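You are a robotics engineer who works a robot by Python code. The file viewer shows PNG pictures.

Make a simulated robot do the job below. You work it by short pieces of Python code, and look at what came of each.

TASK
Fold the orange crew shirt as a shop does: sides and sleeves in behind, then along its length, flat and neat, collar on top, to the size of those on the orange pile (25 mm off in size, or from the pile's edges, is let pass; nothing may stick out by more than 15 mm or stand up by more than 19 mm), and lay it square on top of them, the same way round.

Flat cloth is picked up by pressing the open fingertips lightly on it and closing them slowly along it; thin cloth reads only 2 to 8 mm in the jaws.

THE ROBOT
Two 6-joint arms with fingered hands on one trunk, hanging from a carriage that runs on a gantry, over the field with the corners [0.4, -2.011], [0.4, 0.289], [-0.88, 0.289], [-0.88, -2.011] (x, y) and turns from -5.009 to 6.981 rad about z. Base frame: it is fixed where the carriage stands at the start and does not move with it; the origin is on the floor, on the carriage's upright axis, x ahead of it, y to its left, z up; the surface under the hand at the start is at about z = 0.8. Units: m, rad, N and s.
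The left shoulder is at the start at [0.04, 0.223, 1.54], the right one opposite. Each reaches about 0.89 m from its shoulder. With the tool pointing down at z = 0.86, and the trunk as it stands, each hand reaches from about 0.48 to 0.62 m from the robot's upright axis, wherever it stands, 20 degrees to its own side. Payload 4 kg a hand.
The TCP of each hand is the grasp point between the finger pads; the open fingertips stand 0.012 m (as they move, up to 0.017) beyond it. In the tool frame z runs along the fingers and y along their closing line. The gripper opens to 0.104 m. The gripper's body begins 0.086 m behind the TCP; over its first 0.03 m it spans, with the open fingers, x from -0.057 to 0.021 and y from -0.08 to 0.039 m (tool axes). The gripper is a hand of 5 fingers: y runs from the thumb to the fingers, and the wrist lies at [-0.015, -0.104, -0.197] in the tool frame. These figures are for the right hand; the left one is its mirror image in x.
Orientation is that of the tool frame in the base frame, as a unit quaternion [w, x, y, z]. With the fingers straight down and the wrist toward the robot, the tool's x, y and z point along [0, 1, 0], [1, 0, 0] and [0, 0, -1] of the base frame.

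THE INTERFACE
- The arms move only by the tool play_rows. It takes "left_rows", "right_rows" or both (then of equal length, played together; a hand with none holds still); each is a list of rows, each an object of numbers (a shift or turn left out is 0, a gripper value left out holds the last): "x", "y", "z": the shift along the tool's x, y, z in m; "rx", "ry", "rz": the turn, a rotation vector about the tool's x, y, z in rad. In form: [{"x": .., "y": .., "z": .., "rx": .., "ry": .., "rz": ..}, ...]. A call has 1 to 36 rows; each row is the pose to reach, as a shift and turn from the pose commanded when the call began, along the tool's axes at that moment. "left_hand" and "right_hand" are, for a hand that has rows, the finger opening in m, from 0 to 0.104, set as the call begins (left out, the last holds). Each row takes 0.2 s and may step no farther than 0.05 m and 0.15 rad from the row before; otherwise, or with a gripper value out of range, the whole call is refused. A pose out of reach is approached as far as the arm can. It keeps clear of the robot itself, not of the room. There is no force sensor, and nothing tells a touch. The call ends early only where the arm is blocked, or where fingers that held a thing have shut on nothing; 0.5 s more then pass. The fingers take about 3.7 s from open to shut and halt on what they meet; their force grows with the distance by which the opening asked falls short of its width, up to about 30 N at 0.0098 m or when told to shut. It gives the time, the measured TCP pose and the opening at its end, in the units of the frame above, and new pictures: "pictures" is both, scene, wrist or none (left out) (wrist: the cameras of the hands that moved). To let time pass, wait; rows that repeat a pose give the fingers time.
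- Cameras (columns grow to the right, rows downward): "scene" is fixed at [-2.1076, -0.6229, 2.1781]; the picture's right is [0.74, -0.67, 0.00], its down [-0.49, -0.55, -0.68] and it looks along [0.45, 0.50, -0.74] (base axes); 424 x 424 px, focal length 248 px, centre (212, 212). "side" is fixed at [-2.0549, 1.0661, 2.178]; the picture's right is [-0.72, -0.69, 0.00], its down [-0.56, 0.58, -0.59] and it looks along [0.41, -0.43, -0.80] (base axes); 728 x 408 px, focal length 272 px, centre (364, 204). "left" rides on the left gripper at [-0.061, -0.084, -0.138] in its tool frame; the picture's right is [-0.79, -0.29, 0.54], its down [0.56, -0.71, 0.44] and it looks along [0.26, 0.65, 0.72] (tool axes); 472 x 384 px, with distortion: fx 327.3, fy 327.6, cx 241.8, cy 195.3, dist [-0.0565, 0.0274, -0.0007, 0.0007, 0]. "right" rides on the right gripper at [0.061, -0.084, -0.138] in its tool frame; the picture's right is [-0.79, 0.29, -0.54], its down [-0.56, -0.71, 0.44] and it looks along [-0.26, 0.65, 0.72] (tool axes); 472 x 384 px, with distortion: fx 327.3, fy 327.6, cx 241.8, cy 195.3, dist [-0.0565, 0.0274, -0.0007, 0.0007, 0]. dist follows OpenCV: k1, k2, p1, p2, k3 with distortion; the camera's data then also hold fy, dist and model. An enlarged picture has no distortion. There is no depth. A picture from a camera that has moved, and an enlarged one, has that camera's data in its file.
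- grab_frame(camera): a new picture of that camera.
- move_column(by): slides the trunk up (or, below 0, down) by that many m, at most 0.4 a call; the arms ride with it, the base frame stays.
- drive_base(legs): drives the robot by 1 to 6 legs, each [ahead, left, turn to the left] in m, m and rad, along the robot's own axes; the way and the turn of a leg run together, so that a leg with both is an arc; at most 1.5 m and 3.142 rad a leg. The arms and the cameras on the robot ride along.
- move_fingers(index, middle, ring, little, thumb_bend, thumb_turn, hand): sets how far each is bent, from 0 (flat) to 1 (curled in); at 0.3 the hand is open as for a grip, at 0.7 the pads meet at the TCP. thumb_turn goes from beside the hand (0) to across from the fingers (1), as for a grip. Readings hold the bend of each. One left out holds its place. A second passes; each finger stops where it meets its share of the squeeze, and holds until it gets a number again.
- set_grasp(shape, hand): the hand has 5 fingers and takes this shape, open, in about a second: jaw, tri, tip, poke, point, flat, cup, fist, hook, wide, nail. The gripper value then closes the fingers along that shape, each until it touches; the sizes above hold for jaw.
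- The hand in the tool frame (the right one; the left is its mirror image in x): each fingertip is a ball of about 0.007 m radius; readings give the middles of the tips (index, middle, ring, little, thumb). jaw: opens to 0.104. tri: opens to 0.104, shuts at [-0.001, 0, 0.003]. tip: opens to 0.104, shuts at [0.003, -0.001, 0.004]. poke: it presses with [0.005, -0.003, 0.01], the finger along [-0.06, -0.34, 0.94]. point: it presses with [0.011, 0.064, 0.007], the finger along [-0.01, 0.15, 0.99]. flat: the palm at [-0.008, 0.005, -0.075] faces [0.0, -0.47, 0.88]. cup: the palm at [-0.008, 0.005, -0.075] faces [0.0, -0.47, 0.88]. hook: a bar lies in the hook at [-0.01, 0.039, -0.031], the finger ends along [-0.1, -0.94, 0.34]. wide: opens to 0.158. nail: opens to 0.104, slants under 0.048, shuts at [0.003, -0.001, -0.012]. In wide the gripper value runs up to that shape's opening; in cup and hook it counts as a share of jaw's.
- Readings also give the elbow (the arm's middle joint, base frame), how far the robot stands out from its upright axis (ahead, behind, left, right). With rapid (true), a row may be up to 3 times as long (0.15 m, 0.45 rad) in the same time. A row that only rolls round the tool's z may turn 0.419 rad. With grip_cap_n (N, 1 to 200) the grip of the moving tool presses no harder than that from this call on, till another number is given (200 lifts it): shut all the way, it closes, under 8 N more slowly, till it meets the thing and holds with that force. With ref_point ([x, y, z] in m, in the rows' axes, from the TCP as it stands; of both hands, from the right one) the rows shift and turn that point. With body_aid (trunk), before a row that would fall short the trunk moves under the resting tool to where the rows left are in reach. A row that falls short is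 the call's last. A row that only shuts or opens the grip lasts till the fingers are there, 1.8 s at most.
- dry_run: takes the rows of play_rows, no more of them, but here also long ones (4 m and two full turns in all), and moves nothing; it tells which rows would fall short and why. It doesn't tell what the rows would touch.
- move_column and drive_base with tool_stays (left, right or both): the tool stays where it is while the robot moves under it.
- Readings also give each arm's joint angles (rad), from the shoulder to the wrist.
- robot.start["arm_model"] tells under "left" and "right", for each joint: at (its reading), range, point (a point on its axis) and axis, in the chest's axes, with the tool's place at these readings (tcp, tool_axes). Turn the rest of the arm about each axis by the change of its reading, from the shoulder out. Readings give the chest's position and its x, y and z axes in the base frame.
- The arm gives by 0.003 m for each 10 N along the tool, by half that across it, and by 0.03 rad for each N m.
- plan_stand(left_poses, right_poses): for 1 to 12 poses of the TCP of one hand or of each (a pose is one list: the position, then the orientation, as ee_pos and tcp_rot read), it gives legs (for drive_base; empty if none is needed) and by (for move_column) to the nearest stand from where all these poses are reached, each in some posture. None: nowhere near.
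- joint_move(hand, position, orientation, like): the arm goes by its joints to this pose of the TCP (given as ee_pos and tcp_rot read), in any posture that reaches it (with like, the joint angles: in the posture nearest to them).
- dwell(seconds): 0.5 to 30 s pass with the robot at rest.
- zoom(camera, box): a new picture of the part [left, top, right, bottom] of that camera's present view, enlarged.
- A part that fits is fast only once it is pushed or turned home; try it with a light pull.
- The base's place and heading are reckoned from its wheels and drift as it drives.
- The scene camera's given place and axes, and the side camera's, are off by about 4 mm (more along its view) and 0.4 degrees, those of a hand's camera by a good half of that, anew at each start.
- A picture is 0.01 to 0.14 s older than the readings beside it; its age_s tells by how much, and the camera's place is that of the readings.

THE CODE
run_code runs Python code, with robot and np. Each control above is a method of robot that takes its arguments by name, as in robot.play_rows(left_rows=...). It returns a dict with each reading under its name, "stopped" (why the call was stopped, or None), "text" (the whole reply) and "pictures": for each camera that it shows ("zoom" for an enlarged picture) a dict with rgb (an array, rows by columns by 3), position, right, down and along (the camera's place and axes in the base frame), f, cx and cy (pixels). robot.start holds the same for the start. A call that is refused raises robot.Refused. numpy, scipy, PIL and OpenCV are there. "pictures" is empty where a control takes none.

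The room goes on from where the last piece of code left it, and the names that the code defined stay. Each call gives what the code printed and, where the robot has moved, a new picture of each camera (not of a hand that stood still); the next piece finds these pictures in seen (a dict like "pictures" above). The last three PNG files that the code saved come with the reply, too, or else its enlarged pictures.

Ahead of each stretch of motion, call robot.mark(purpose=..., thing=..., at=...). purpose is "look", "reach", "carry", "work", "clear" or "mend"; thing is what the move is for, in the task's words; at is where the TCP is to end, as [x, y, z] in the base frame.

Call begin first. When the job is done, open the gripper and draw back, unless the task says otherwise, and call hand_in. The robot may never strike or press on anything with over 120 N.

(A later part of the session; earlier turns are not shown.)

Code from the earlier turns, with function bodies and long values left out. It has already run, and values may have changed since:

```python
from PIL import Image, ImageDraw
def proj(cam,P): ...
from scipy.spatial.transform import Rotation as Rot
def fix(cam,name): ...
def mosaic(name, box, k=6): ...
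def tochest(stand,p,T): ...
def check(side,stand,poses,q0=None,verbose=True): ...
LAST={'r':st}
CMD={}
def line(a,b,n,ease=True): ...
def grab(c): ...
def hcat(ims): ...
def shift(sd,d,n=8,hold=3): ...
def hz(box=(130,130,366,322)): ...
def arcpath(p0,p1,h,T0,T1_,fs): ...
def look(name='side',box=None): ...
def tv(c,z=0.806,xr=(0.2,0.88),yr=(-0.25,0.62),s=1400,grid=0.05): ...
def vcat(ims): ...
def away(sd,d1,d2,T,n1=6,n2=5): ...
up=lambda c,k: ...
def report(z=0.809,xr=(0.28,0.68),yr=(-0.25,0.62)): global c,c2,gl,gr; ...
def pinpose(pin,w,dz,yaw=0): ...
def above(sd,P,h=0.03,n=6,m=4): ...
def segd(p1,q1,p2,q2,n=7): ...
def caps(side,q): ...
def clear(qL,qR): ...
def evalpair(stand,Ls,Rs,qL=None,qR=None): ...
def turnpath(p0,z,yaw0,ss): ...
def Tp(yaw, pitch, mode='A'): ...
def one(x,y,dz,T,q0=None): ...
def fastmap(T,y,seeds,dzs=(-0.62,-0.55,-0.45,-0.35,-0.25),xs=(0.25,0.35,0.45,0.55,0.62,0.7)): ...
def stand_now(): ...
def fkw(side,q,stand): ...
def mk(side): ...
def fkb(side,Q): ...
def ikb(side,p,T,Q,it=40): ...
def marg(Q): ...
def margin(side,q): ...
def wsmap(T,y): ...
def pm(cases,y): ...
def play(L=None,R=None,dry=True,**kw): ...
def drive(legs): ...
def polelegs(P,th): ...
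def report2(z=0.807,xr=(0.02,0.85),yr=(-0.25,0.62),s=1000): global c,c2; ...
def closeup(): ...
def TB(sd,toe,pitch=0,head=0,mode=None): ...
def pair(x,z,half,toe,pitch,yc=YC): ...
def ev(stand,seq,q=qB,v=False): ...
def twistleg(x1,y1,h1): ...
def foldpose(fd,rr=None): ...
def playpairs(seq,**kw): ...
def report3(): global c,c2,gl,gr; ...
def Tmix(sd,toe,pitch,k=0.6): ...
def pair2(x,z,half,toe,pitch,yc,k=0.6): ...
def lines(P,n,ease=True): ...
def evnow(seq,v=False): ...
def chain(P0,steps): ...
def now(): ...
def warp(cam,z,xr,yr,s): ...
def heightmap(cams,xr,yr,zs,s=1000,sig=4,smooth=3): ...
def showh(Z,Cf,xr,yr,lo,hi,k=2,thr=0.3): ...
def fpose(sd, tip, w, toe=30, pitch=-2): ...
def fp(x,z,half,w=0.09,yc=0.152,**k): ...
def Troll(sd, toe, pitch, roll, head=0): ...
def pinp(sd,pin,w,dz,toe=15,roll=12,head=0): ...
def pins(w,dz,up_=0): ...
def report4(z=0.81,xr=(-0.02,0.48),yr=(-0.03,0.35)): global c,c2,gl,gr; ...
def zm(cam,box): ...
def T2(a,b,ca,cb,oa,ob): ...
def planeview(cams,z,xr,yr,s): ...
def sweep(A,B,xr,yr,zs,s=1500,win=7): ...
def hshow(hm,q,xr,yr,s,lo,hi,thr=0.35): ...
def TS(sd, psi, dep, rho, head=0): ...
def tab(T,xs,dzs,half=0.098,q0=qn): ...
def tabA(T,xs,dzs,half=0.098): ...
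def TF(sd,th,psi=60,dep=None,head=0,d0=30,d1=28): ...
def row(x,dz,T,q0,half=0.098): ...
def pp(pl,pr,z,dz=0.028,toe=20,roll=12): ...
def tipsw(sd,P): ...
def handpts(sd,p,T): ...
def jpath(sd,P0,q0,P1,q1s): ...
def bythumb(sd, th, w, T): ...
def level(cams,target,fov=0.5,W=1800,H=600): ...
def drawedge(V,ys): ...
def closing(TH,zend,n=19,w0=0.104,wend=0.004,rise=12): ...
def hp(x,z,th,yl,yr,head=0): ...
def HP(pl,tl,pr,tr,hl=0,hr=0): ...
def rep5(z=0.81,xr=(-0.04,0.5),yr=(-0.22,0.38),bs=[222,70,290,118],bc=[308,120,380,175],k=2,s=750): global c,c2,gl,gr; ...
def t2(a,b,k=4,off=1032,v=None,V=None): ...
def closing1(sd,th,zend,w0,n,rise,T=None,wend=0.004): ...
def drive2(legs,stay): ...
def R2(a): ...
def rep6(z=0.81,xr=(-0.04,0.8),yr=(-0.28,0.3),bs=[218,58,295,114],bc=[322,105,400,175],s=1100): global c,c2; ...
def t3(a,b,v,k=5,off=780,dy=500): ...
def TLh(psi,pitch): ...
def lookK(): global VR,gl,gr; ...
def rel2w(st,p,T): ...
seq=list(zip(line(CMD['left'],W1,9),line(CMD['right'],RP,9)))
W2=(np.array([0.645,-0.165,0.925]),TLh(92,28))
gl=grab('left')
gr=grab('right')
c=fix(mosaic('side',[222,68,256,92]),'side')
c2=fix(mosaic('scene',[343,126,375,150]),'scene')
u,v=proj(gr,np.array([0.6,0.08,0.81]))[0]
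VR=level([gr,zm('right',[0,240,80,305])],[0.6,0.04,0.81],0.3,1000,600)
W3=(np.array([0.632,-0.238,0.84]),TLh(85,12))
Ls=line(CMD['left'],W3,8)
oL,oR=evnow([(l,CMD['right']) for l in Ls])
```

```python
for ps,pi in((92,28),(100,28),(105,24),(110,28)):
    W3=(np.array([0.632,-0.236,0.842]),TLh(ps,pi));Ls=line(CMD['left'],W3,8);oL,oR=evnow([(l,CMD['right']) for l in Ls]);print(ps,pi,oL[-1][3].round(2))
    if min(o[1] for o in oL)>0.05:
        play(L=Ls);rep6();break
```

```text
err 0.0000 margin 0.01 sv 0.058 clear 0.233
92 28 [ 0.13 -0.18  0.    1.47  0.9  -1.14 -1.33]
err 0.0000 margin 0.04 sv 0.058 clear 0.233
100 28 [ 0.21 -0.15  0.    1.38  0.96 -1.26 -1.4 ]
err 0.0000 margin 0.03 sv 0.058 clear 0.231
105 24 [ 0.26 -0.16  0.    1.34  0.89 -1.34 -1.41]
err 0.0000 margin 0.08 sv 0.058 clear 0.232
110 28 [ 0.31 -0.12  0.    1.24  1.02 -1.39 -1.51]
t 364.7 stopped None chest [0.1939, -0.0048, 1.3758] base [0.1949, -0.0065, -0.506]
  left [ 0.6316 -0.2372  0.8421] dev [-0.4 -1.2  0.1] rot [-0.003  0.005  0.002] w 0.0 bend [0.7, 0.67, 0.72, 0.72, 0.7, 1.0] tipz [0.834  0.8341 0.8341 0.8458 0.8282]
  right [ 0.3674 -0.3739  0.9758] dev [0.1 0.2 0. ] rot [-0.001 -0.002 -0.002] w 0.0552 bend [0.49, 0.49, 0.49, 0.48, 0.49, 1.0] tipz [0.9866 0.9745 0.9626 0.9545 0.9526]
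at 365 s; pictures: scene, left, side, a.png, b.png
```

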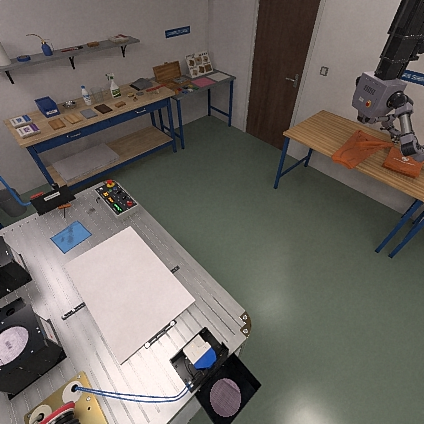

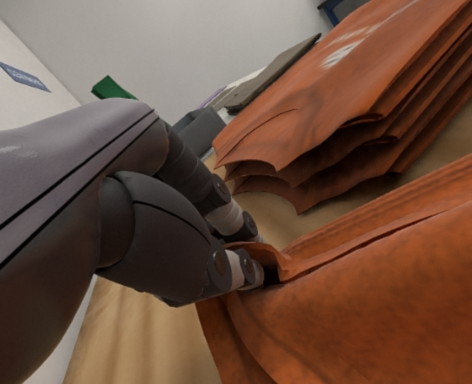

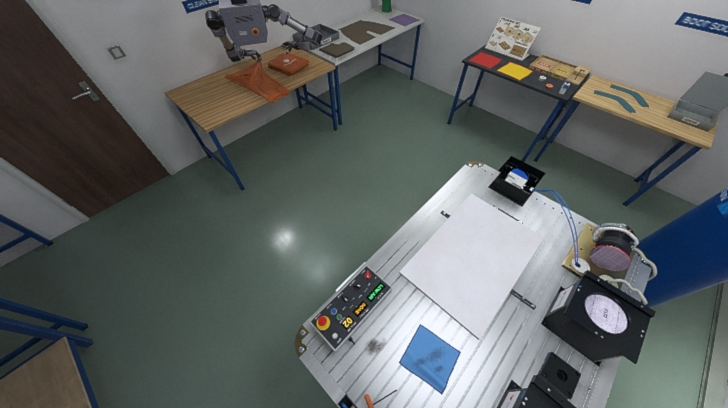

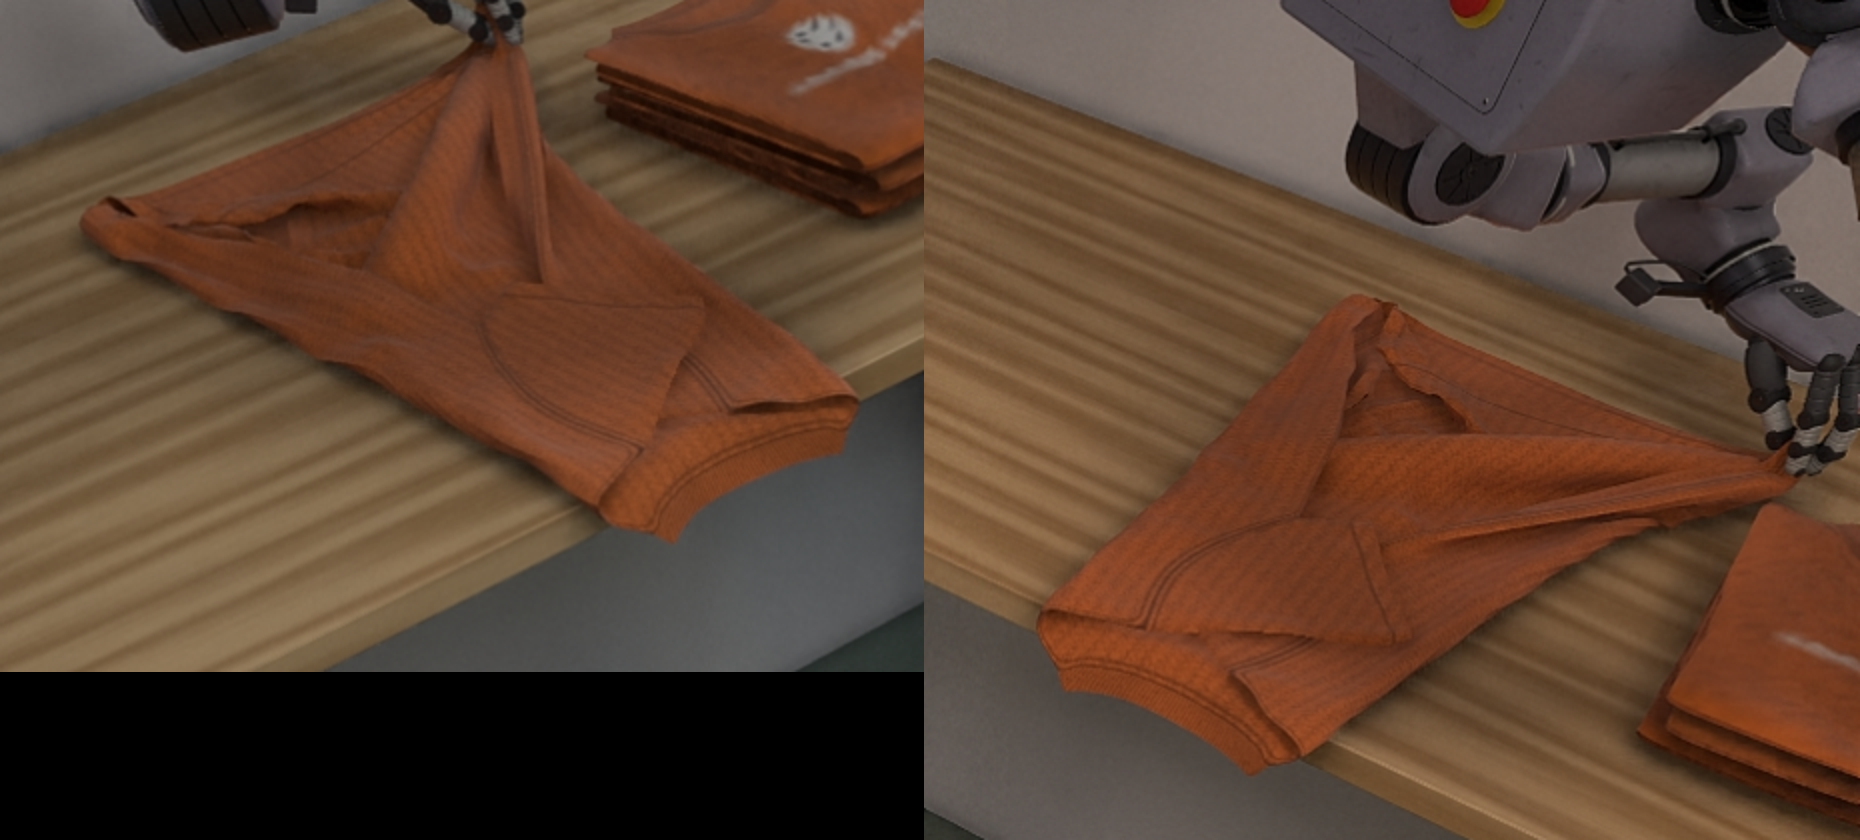

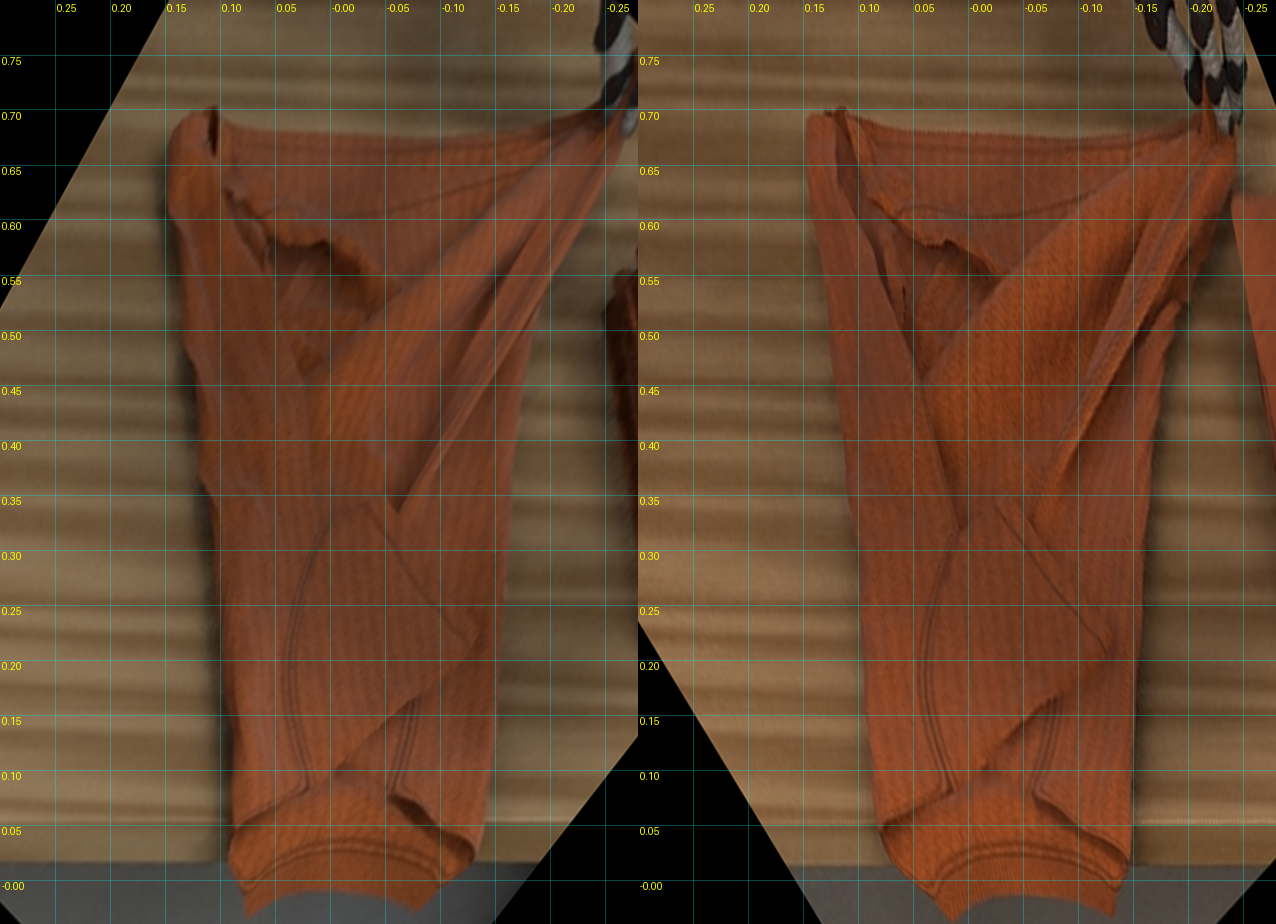

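```python
Wa=(np.array([0.652,-0.185,0.895]),TLh(106,28));Wb=(np.array([0.668,-0.11,0.91]),TLh(105,32));Wc=(np.array([0.674,-0.05,0.87]),TLh(108,40));Wd=(np.array([0.672,-0.026,0.826]),TLh(110,45))
Ls=line(CMD['left'],Wa,4,False)+line(Wa,Wb,4,False)+line(Wb,Wc,4,False)+line(Wc,Wd,4);oL,oR=evnow([(l,CMD['right']) for l in Ls])
robot.mark(purpose='work',thing='orange crew shirt, right side',at=[0.672,-0.026,0.826])
play(L=Ls);rep6()
```

```text
err 0.0000 margin 0.09 sv 0.058 clear 0.238
t 368.7 stopped None chest [0.1938, -0.0049, 1.3758] base [0.1949, -0.0065, -0.506]
  left [ 0.6708 -0.0272  0.8257] dev [-1.2 -1.2 -0.3] rot [-0.001  0.003  0.009] w 0.0 bend [0.7, 0.67, 0.72, 0.72, 0.7, 1.0] tipz [0.819  0.8208 0.8178 0.8273 0.811 ]
  right [ 0.3673 -0.3741  0.9758] dev [ 0. -0.  0.] rot [-0.001 -0.002 -0.002] w 0.0552 bend [0.49, 0.49, 0.49, 0.48, 0.49, 1.0] tipz [0.9866 0.9745 0.9626 0.9545 0.9526]
at 369 s; pictures: scene, left, side, a.png, b.png
```

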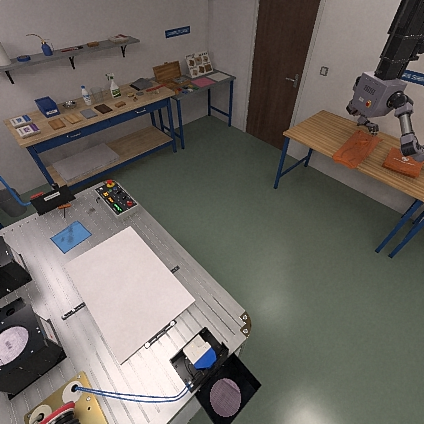

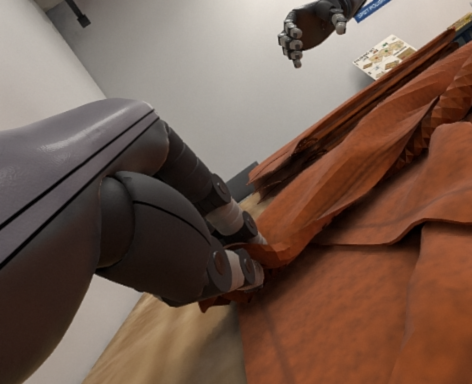

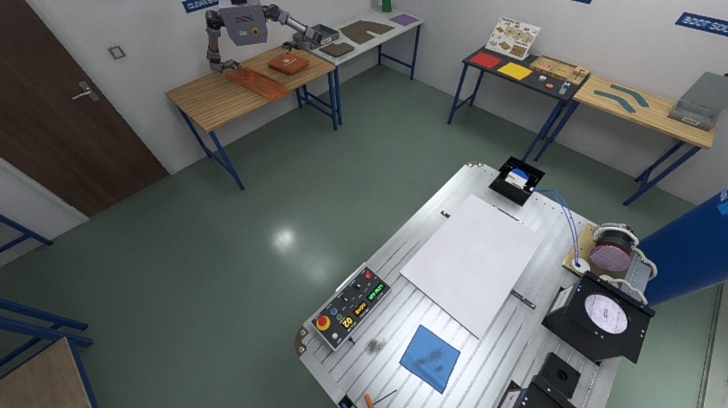

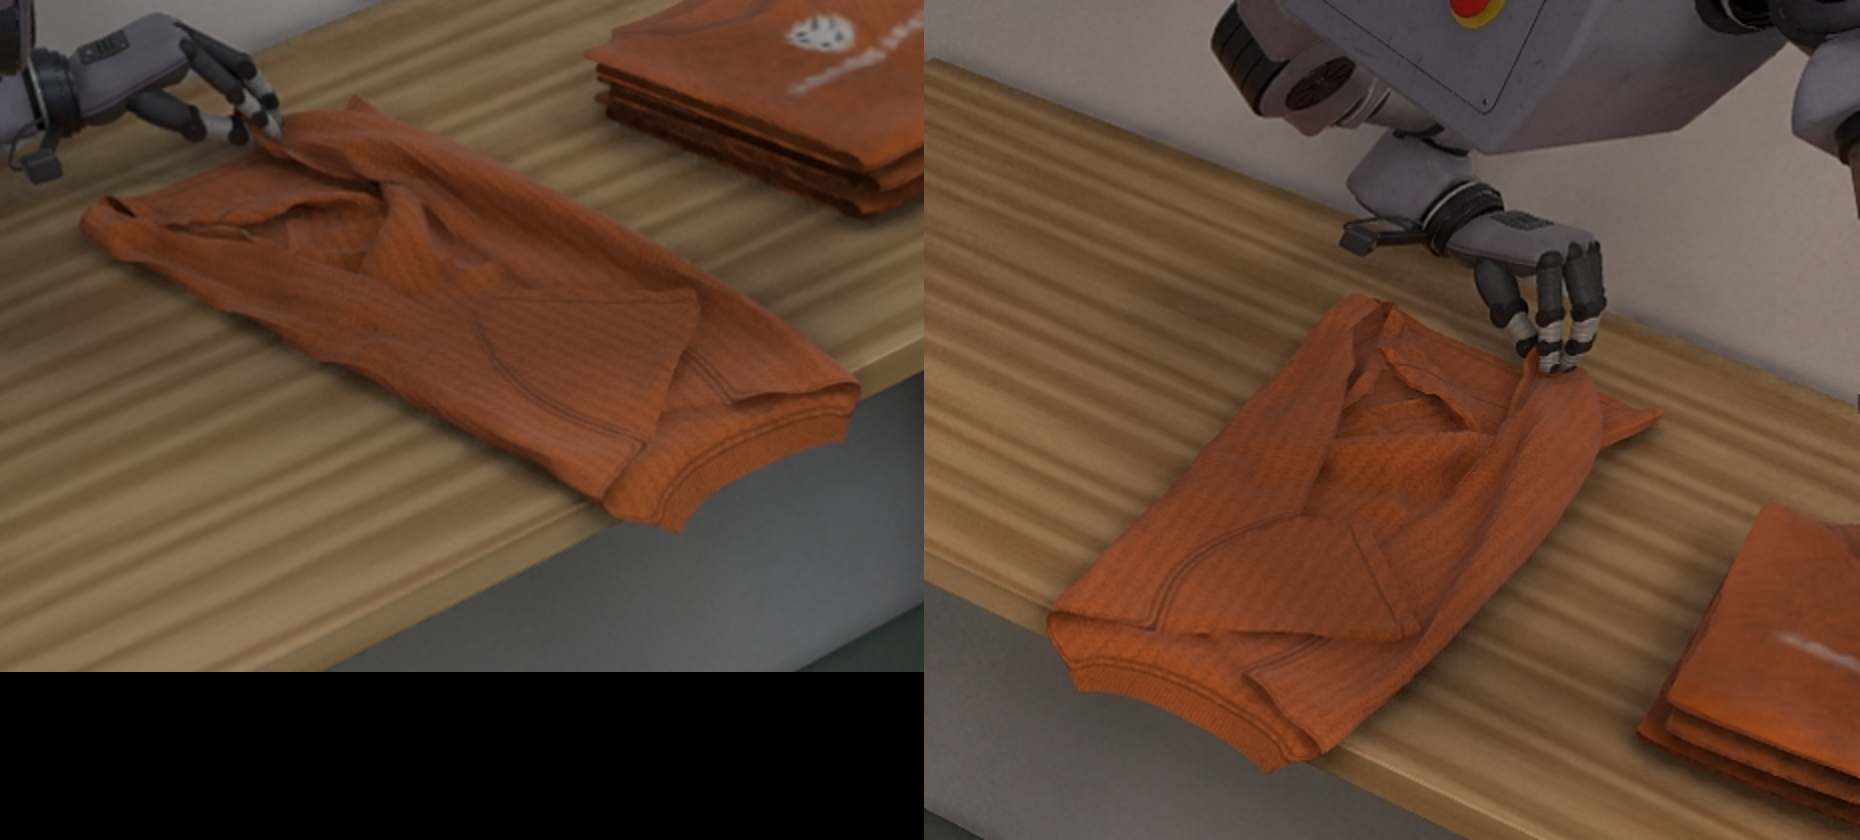

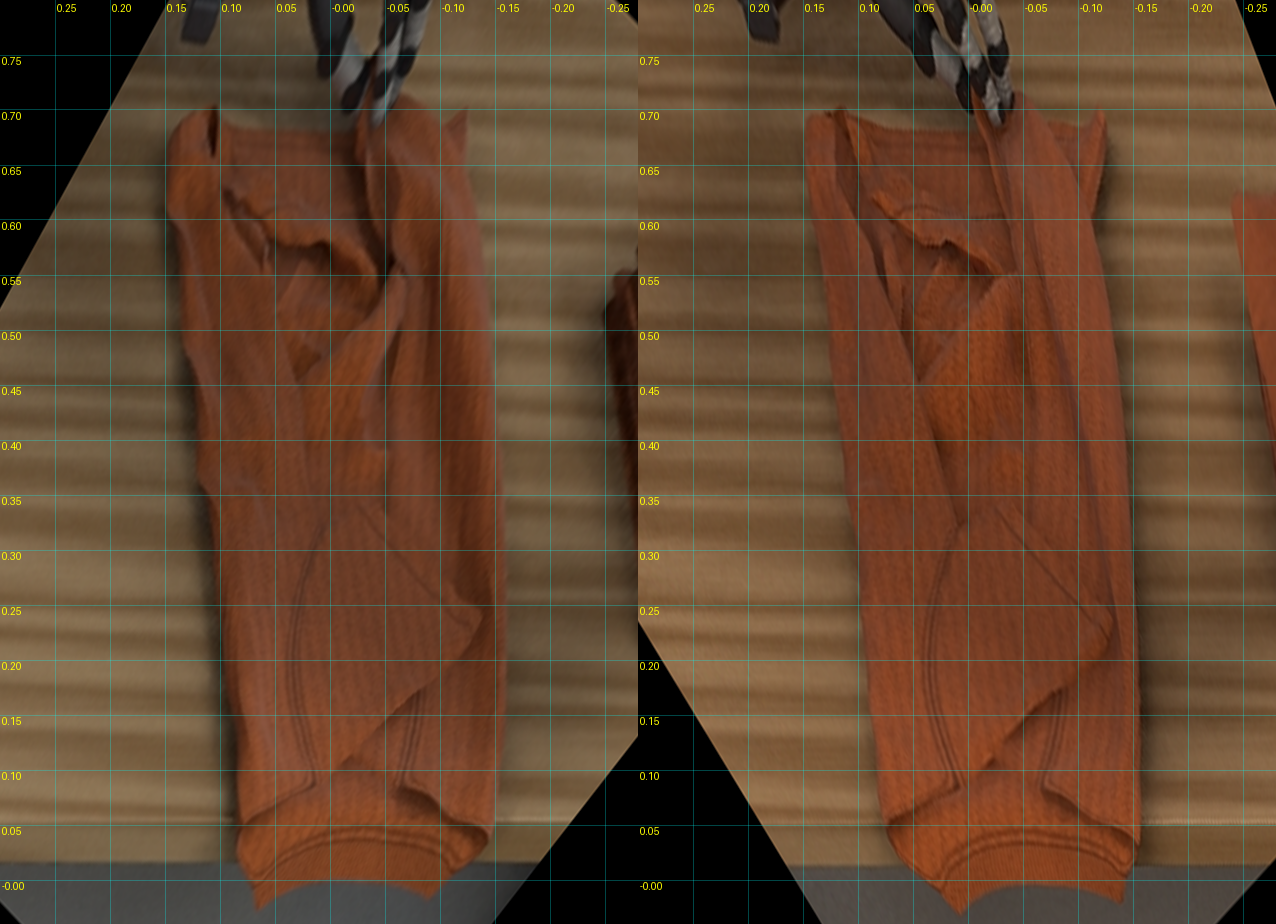

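```python
def best(sd,st,P,seeds=None):
    seeds=seeds or ([-0.4,0.3,0,1.8,1.5,-0.8,-1.2],[-0.3,0.2,0,1.8,0.4,-0.8,0.],[-0.3,0.3,0,1.7,2.2,-0.8,-2.])
    b=None
    for q_ in seeds:
        o=check(sd,st,[P],q_,False)[0]
        if o[3][5]<0 and (b is None or o[0]<b[0]-1e-4):b=o
    return b
for st in [(0.2,0.289,-1.0,1.3758),(0.28,0.289,-1.25,1.3758),(0.38,0.289,-1.55,1.3758)]:
    h=np.degrees(st[2]);print(st)
    for toe in(30,50,70):
        a=best('right',st,(np.array([0.2,-0.03,0.82]),Troll('right',toe,0,8,h)))
        bs=[best('left',st,(np.array(p),Troll('left',toe,0,8,h))) for p in([0.6,0.02,0.815],[0.69,0.02,0.815])]
        print('  toe',toe,*['e%.3f m%.2f s%.3f %s'%(*o[:3],o[3][[1,4,5]].round(2)) if o else None for o in [a]+bs],sep=' | ')
```

```text
(0.2, 0.289, -1.0, 1.3758)
  toe | 30 | e0.000 m0.09 s0.108 [-0.08  0.41 -1.13] | e0.000 m0.19 s0.133 [ 0.    0.44 -1.19] | e0.000 m0.39 s0.126 [ 0.2   0.65 -1.15]
  toe | 50 | e0.000 m0.19 s0.105 [ 0.02  0.59 -1.33] | e0.000 m0.25 s0.136 [ 0.06  0.64 -1.36] | e0.000 m0.42 s0.116 [ 0.23  0.82 -1.33]
  toe | 70 | e0.000 m0.23 s0.106 [ 0.05  0.69 -1.56] | e0.000 m0.27 s0.131 [ 0.08  0.73 -1.55] | e0.000 m0.44 s0.094 [ 0.22  0.86 -1.52]
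(0.28, 0.289, -1.25, 1.3758)
  toe | 30 | e0.000 m0.11 s0.109 [-0.06  0.42 -1.13] | e0.000 m0.29 s0.118 [ 0.11  0.53 -1.14] | e0.000 m0.58 s0.114 [ 0.39  0.8  -1.06]
  toe | 50 | e0.000 m0.21 s0.106 [ 0.04  0.61 -1.33] | e0.000 m0.37 s0.121 [ 0.18  0.74 -1.32] | e0.000 m0.61 s0.123 [ 0.43  1.   -1.25]
  toe | 70 | e0.000 m0.25 s0.108 [ 0.07  0.71 -1.56] | e0.000 m0.38 s0.129 [ 0.19  0.83 -1.54] | e0.000 m0.51 s0.123 [ 0.4   1.05 -1.5 ]
(0.38, 0.289, -1.55, 1.3758)
  toe | 30 | e0.000 m0.16 s0.113 [-0.02  0.44 -1.16] | e0.000 m0.28 s0.107 [ 0.11  0.53 -1.06] | e0.000 m0.47 s0.097 [ 0.51  0.81 -0.85]
  toe | 50 | e0.000 m0.26 s0.112 [ 0.07  0.64 -1.35] | e0.000 m0.38 s0.105 [ 0.21  0.74 -1.25] | e0.000 m0.53 s0.098 [ 0.58  1.06 -1.04]
  toe | 70 | e0.000 m0.29 s0.116 [ 0.1   0.74 -1.57] | e0.000 m0.41 s0.109 [ 0.22  0.85 -1.48] | e0.000 m0.61 s0.107 [ 0.56  1.16 -1.31]
at 369 s; pictures: none, as the robot has not moved
```

```python
s0=stand_now();S1_=(0.25,0.285,-1.15,1.3758);h0=np.degrees(s0[2]);h1=np.degrees(S1_[2])
pL,TL=CMD['left']
La=(pL+[0,-0.002,0.011],TL);Lb=(pL+[0.01,0.04,0.02],TL)
TLd=Troll('left',40,0,2,h1);TRd=Troll('right',45,0,8,h1)
FL=rel2w(s0,*tochest(S1_,np.array([0.59,0.05,0.92]),TLd));FR=rel2w(s0,*tochest(S1_,np.array([0.2,-0.02,0.93]),TRd))
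print(FL[0].round(3),FR[0].round(3))
Ls=line(CMD['left'],La,5,False)+line(La,Lb,3,False)+line(Lb,FL,8)
Rs=[CMD['right']]*5+line(CMD['right'],FR,11)
oL,oR=evnow(list(zip(Ls,Rs)));print(min(o[2] for o in oL),min(o[2] for o in oR))
robot.mark(purpose='clear',thing='orange crew shirt',at=[float(v) for v in FL[0]])
play(L=Ls,R=Rs,lh=0.035)
robot.mark(purpose='mend',thing='orange crew shirt, back layer at the hem',at=[0.59,0.05,0.92])
drive([twistleg(*S1_[:3])])
rep6();gl=grab('left');gr=grab('right');hcat([up(gl,2),up(gr,2)]).save('c.png')
```

```text
[0.607 0.013 0.92 ] [ 0.338 -0.278  0.93 ]
err 0.0001 margin 0.05 sv 0.044 clear 0.300
0.05914794468713614 0.04371623644652977
Traceback (most recent call last):
  File "code115", line 11, in <module>
    play(L=Ls,R=Rs,lh=0.035)
    ~~~~^^^^^^^^^^^^^^^^^^^^
  File "code40", line 10, in play
    r=_play(L=L,R=R,**kw)
  File "code10", line 33, in play
    r=robot.play_rows(**kw);LAST['r']=r
Refused: row 12 steps farther than a row can; nothing moved
at 369 s; pictures: scene, side
```

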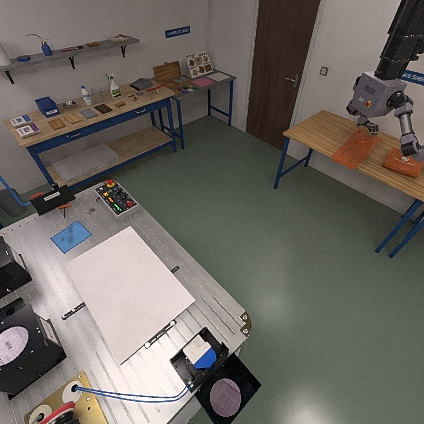

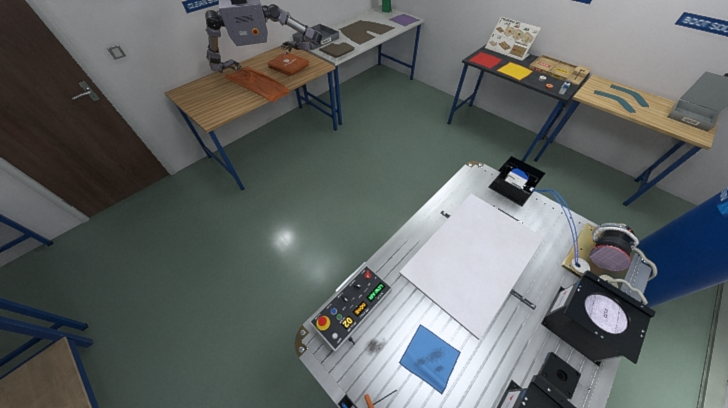

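```python
def nrows(a,b,ease=True,vp=0.03,vr=0.13):
    k=1.3 if ease else 1.0
    return int(np.ceil(max(1,k*np.linalg.norm(a[0]-b[0])/vp,k*Rot.from_matrix(b[1]@a[1].T).magnitude()/vr)))
n=max(nrows(Lb,FL),nrows(CMD['right'],FR)-3);print(n)
Ls=line(CMD['left'],La,5,False)+line(La,Lb,3,False)+line(Lb,FL,n)
Rs=[CMD['right']]*5+line(CMD['right'],FR,n+3)
robot.mark(purpose='clear',thing='orange crew shirt',at=[float(v) for v in FL[0]])
play(L=Ls,R=Rs,lh=0.035)
robot.mark(purpose='mend',thing='orange crew shirt, back layer at the hem',at=[0.59,0.05,0.92])
drive([twistleg(*S1_[:3])])
rep6();gl=grab('left');gr=grab('right');hcat([up(gl,2),up(gr,2)]).save('c.png')
```

```text
11
t 373.0 stopped None chest [0.194, -0.0051, 1.3758] base [0.1949, -0.0066, -0.506]
  left [0.606  0.0109 0.9196] dev [-0.7 -1.7 -0.4] rot [0.002 0.004 0.007] w 0.0345 bend [0.56, 0.57, 0.57, 0.57, 0.57, 1.0] tipz [0.9084 0.9088 0.911  0.9226 0.9089]
  right [ 0.3385 -0.2786  0.9301] dev [ 0.7 -0.2  0.1] rot [-0.002 -0.003  0.   ] w 0.0552 bend [0.49, 0.49, 0.49, 0.48, 0.49, 1.0] tipz [0.9197 0.9181 0.9192 0.928  0.9203]
t 375.4 stopped None chest [0.2485, 0.2837, 1.3758] base [0.2454, 0.2819, -1.156]
  left [0.5856 0.0459 0.9195] dev [-1.3 -0.8 -0.5] rot [0.004 0.003 0.007] w 0.0345 bend [0.56, 0.57, 0.57, 0.57, 0.57, 1.0] tipz [0.9083 0.9087 0.9109 0.9225 0.9088]
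  right [ 0.1968 -0.021   0.9299] dev [ 0.4 -0.3 -0.1] rot [-0.004  0.001 -0.001] w 0.0552 bend [0.49, 0.49, 0.49, 0.48, 0.49, 1.0] tipz [0.9194 0.9179 0.919  0.9278 0.9201]
at 375 s; pictures: scene, right, left, side, a.png, b.png, c.png
```

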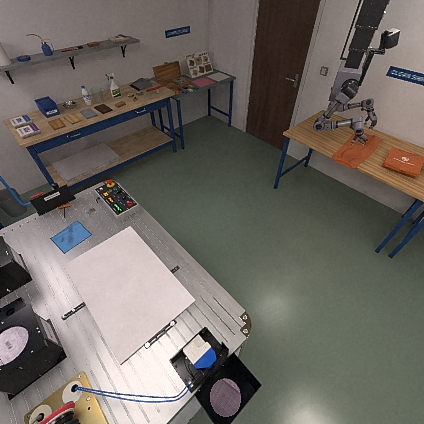

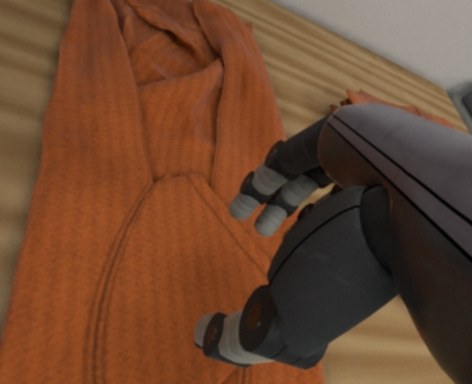

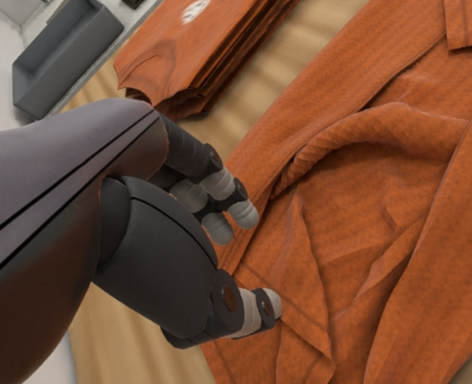

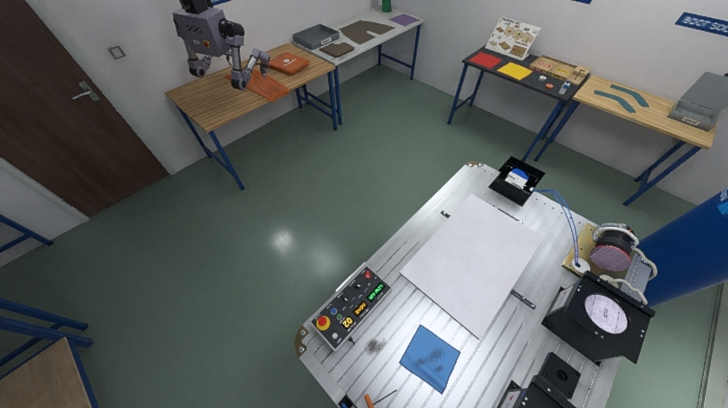

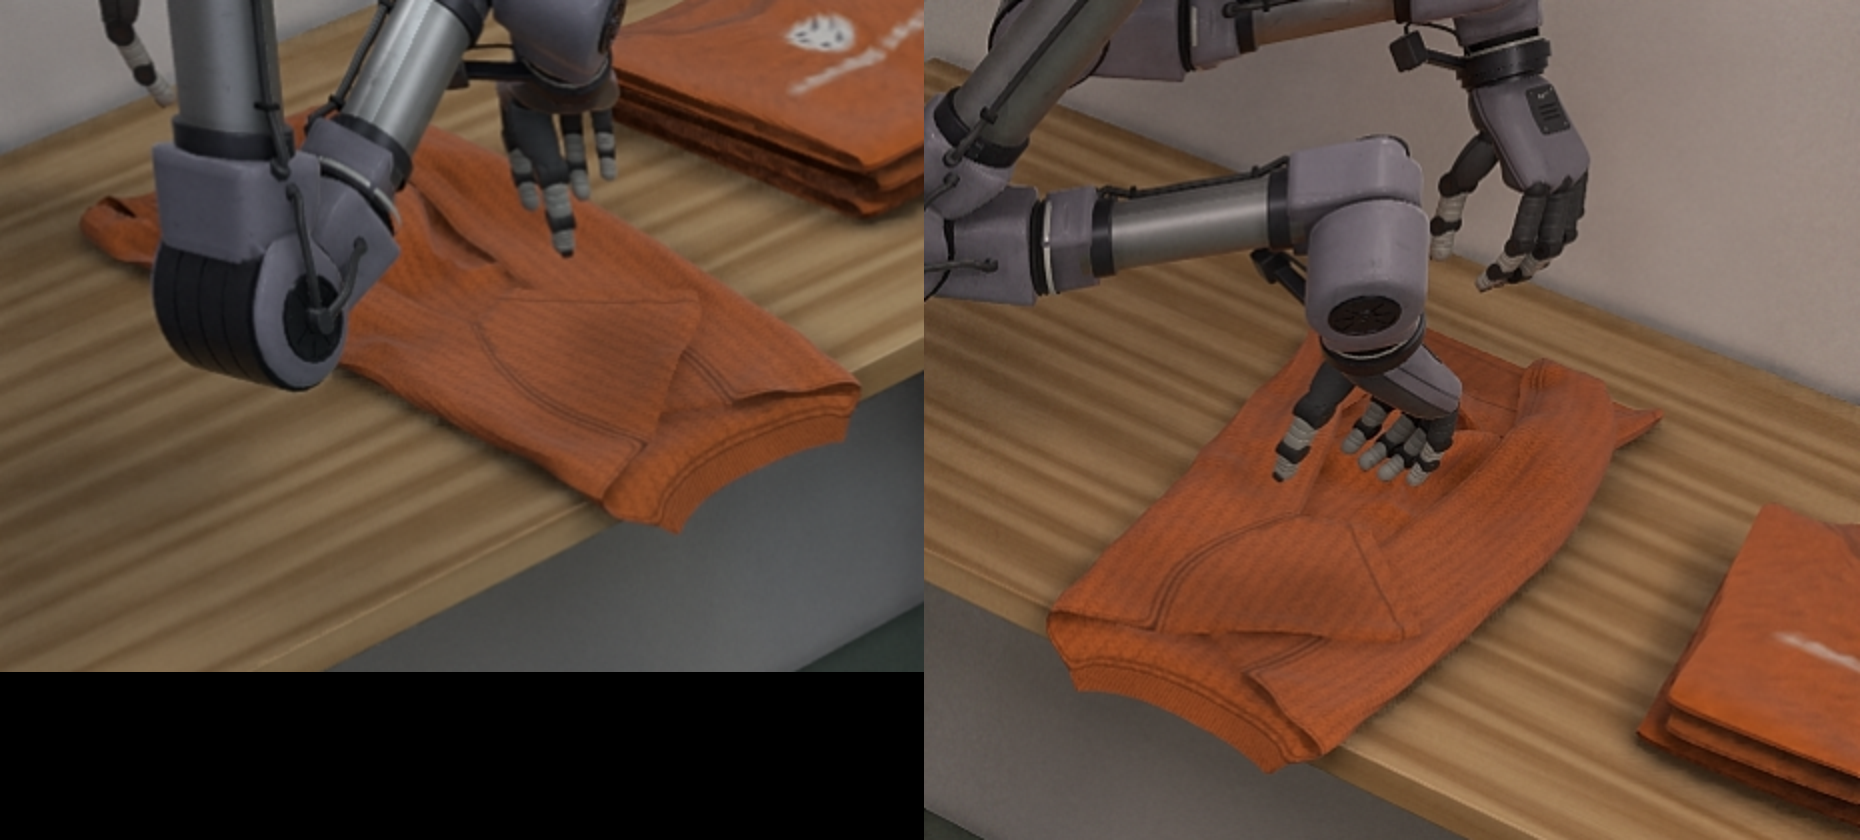

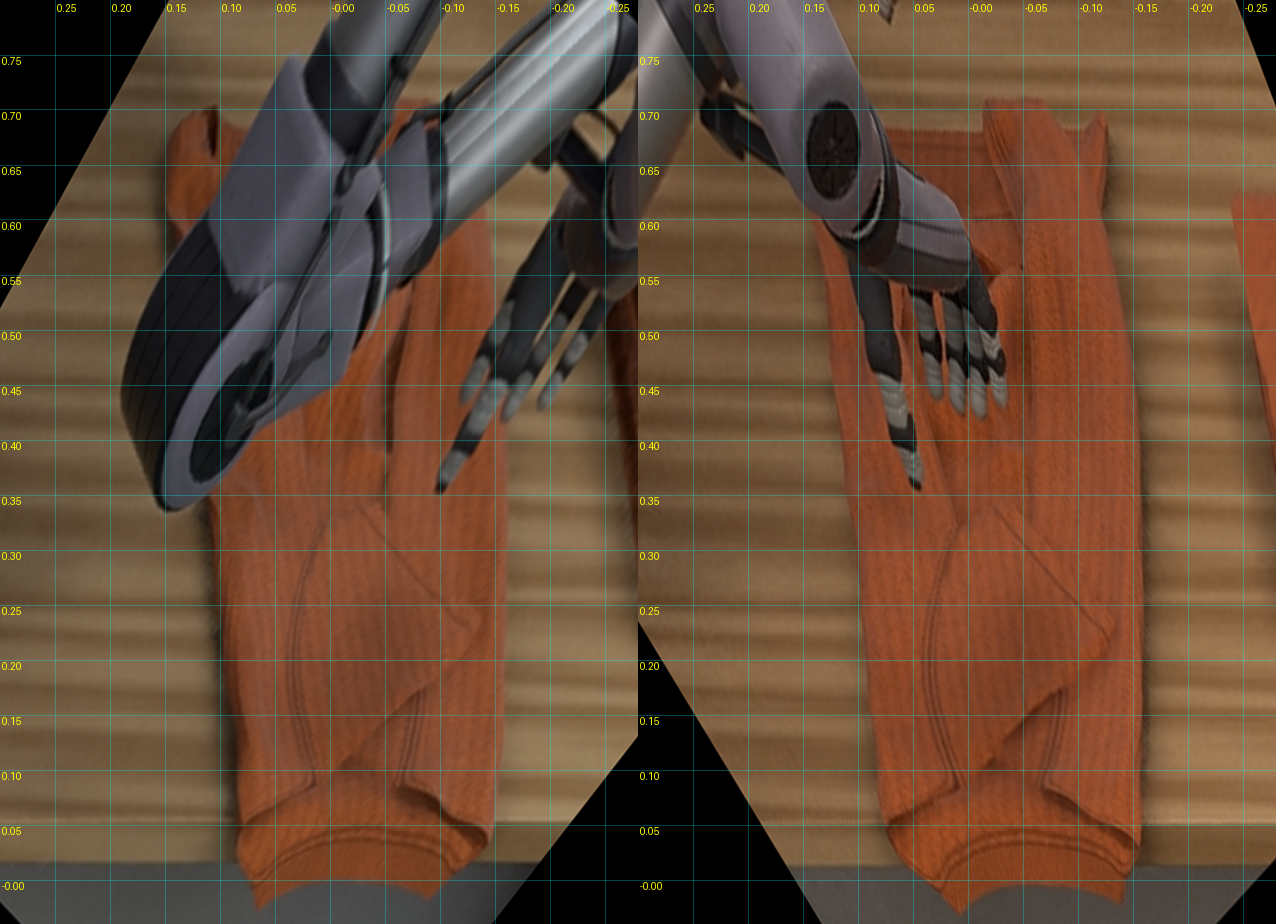

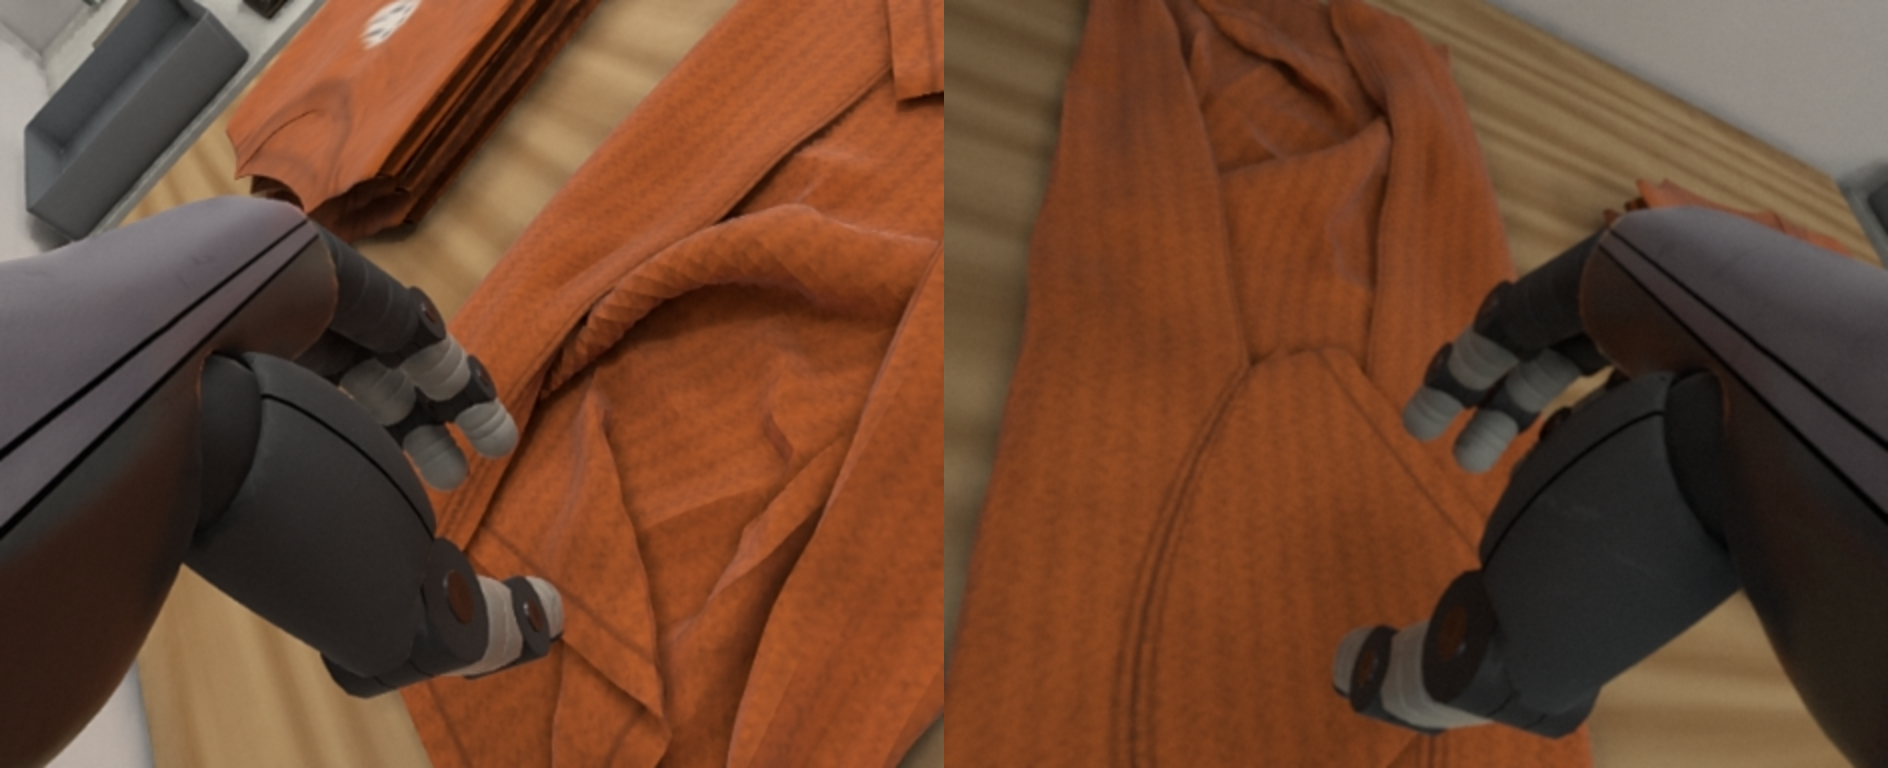

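```python
ZL=[gl]+[zm('left',b) for b in ([215,270,355,384],[240,160,380,274],[320,230,460,344],[330,300,434,384])]
im=Image.fromarray(planeview(ZL,0.805,(0.42,0.72),(-0.12,0.16),3000).astype('u1'));D=ImageDraw.Draw(im,'RGBA')
for x in np.arange(0.44,0.72,0.02):v=(0.72-x)*3000;D.line([0,v,840,v],fill=(0,255,255,50));D.text((2,v),'%.2f'%x,fill=(255,255,0))
for y in np.arange(-0.1,0.16,0.02):u=(0.16-y)*3000;D.line([u,0,u,900],fill=(0,255,255,50));D.text((u+2,2),'%.2f'%y,fill=(255,255,0))
hcat([im,up(zm('left',[250,250,415,384]),2)]).save('a.png')
```

```text
at 375 s; pictures: a.png
```

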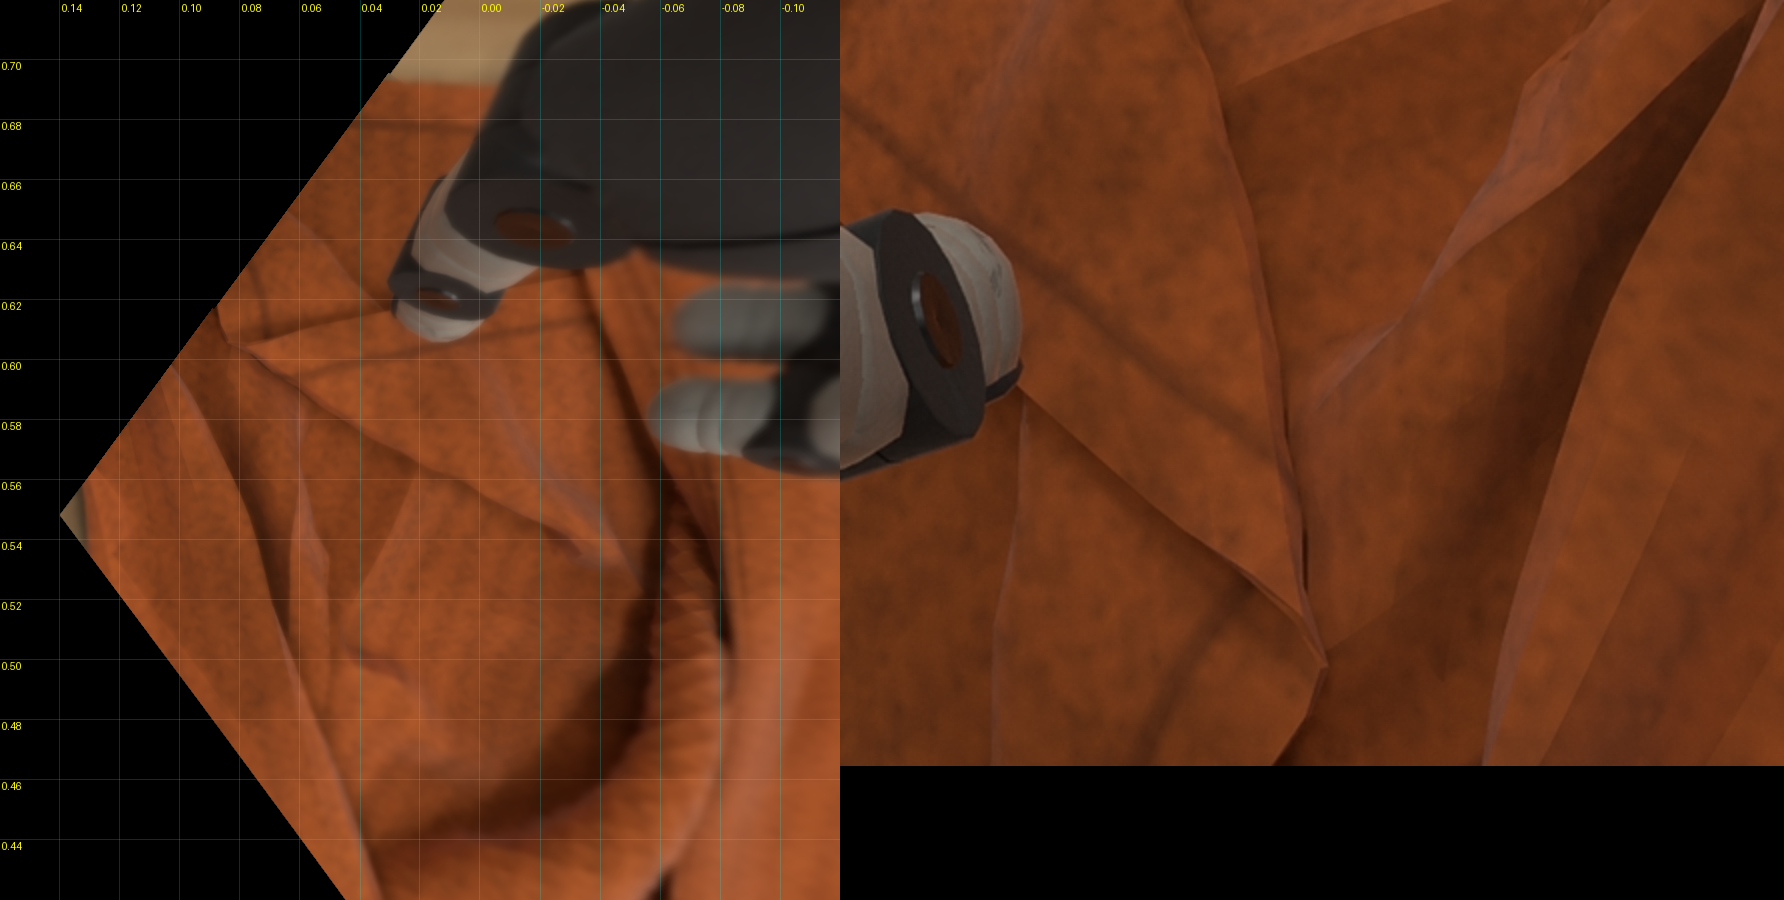

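```python
def tipsT(sd):return np.array(LAST['r'][sd+'_fingertips'])
def bytip(sd,xy,zb,T,i=1,use=(0,1,2,4)):
    # pose with tip i over xy and the lowest of the used tips' bottoms at zb
    W=tipsT(sd)@T.T;return (np.array([xy[0]-W[i,0],xy[1]-W[i,1],zb+0.007-W[list(use),2].min()]),T)
TLd=Troll('left',38,0,1,np.degrees(stand_now()[2]));TRd=CMD['right'][1]
PINR=bytip('right',(0.225,-0.04),0.8045,TRd)
A0=bytip('left',(0.592,0.006),0.83,TLd);A1=bytip('left',(0.592,0.006),0.8035,TLd);A2=bytip('left',(0.668,0.008),0.8018,TLd)
print((A1[0]+tipsT('left')@TLd.T).round(4));print((PINR[0]+tipsT('right')@TRd.T).round(4))
Ls=line(CMD['left'],A0,5,False)+line(A0,A1,3);Rs=line(CMD['right'],(PINR[0]+[0,0,0.025],TRd),5,False)+line((PINR[0]+[0,0,0.025],TRd),PINR,3)
evnow(list(zip(Ls,Rs)))
robot.mark(purpose='mend',thing='orange crew shirt, back layer at the hem',at=[float(v) for v in A2[0]])
play(L=Ls,R=Rs)
play(L=line(A1,A2,10))
rep6();gl=grab('left');gr=grab('right');hcat([up(gl,2),up(gr,2)]).save('c.png')
```

```text
[[ 0.575   0.0113  0.8105]
 [ 0.592   0.006   0.8112]
 [ 0.6103  0.0023  0.8139]
 [ 0.6295 -0.0027  0.8258]
 [ 0.5957  0.0591  0.811 ]]
[[ 0.2303 -0.0219  0.8131]
 [ 0.225  -0.04    0.8115]
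 [ 0.2171 -0.0581  0.8126]
 [ 0.2097 -0.0796  0.8213]
 [ 0.163  -0.0039  0.8139]]
err 0.0001 margin 0.10 sv 0.069 clear 0.300
t 377.5 stopped None chest [0.2487, 0.284, 1.3759] base [0.2456, 0.2823, -1.156]
  left [0.588  0.0333 0.8151] dev [-1.1 -0.3  0.3] rot [0.002 0.    0.   ] w 0.0345 bend [0.56, 0.57, 0.57, 0.57, 0.57, 1.0] tipz [0.8038 0.8045 0.8071 0.8191 0.8043]
  right [ 0.1968 -0.019   0.8181] dev [ 1.1 -0.8  1.5] rot [-0.006 -0.003 -0.001] w 0.0552 bend [0.49, 0.49, 0.49, 0.48, 0.49, 1.0] tipz [0.8077 0.8065 0.8069 0.8162 0.8082]
t 380.0 stopped None chest [0.2486, 0.2839, 1.3758] base [0.2456, 0.2823, -1.156]
  left [0.6631 0.0351 0.8139] dev [-2.  -0.5  0.8] rot [0.002 0.002 0.002] w 0.0361 bend [0.56, 0.57, 0.57, 0.57, 0.56, 1.0] tipz [0.8026 0.8033 0.8059 0.8178 0.804 ]
  right [ 0.1967 -0.019   0.8183] dev [ 1.  -0.8  1.7] rot [-0.008 -0.004 -0.001] w 0.0541 bend [0.49, 0.49, 0.49, 0.48, 0.5, 1.0] tipz [0.808  0.8056 0.8087 0.8165 0.8082]
at 380 s; pictures: scene, right, left, side, a.png, b.png, c.png
```

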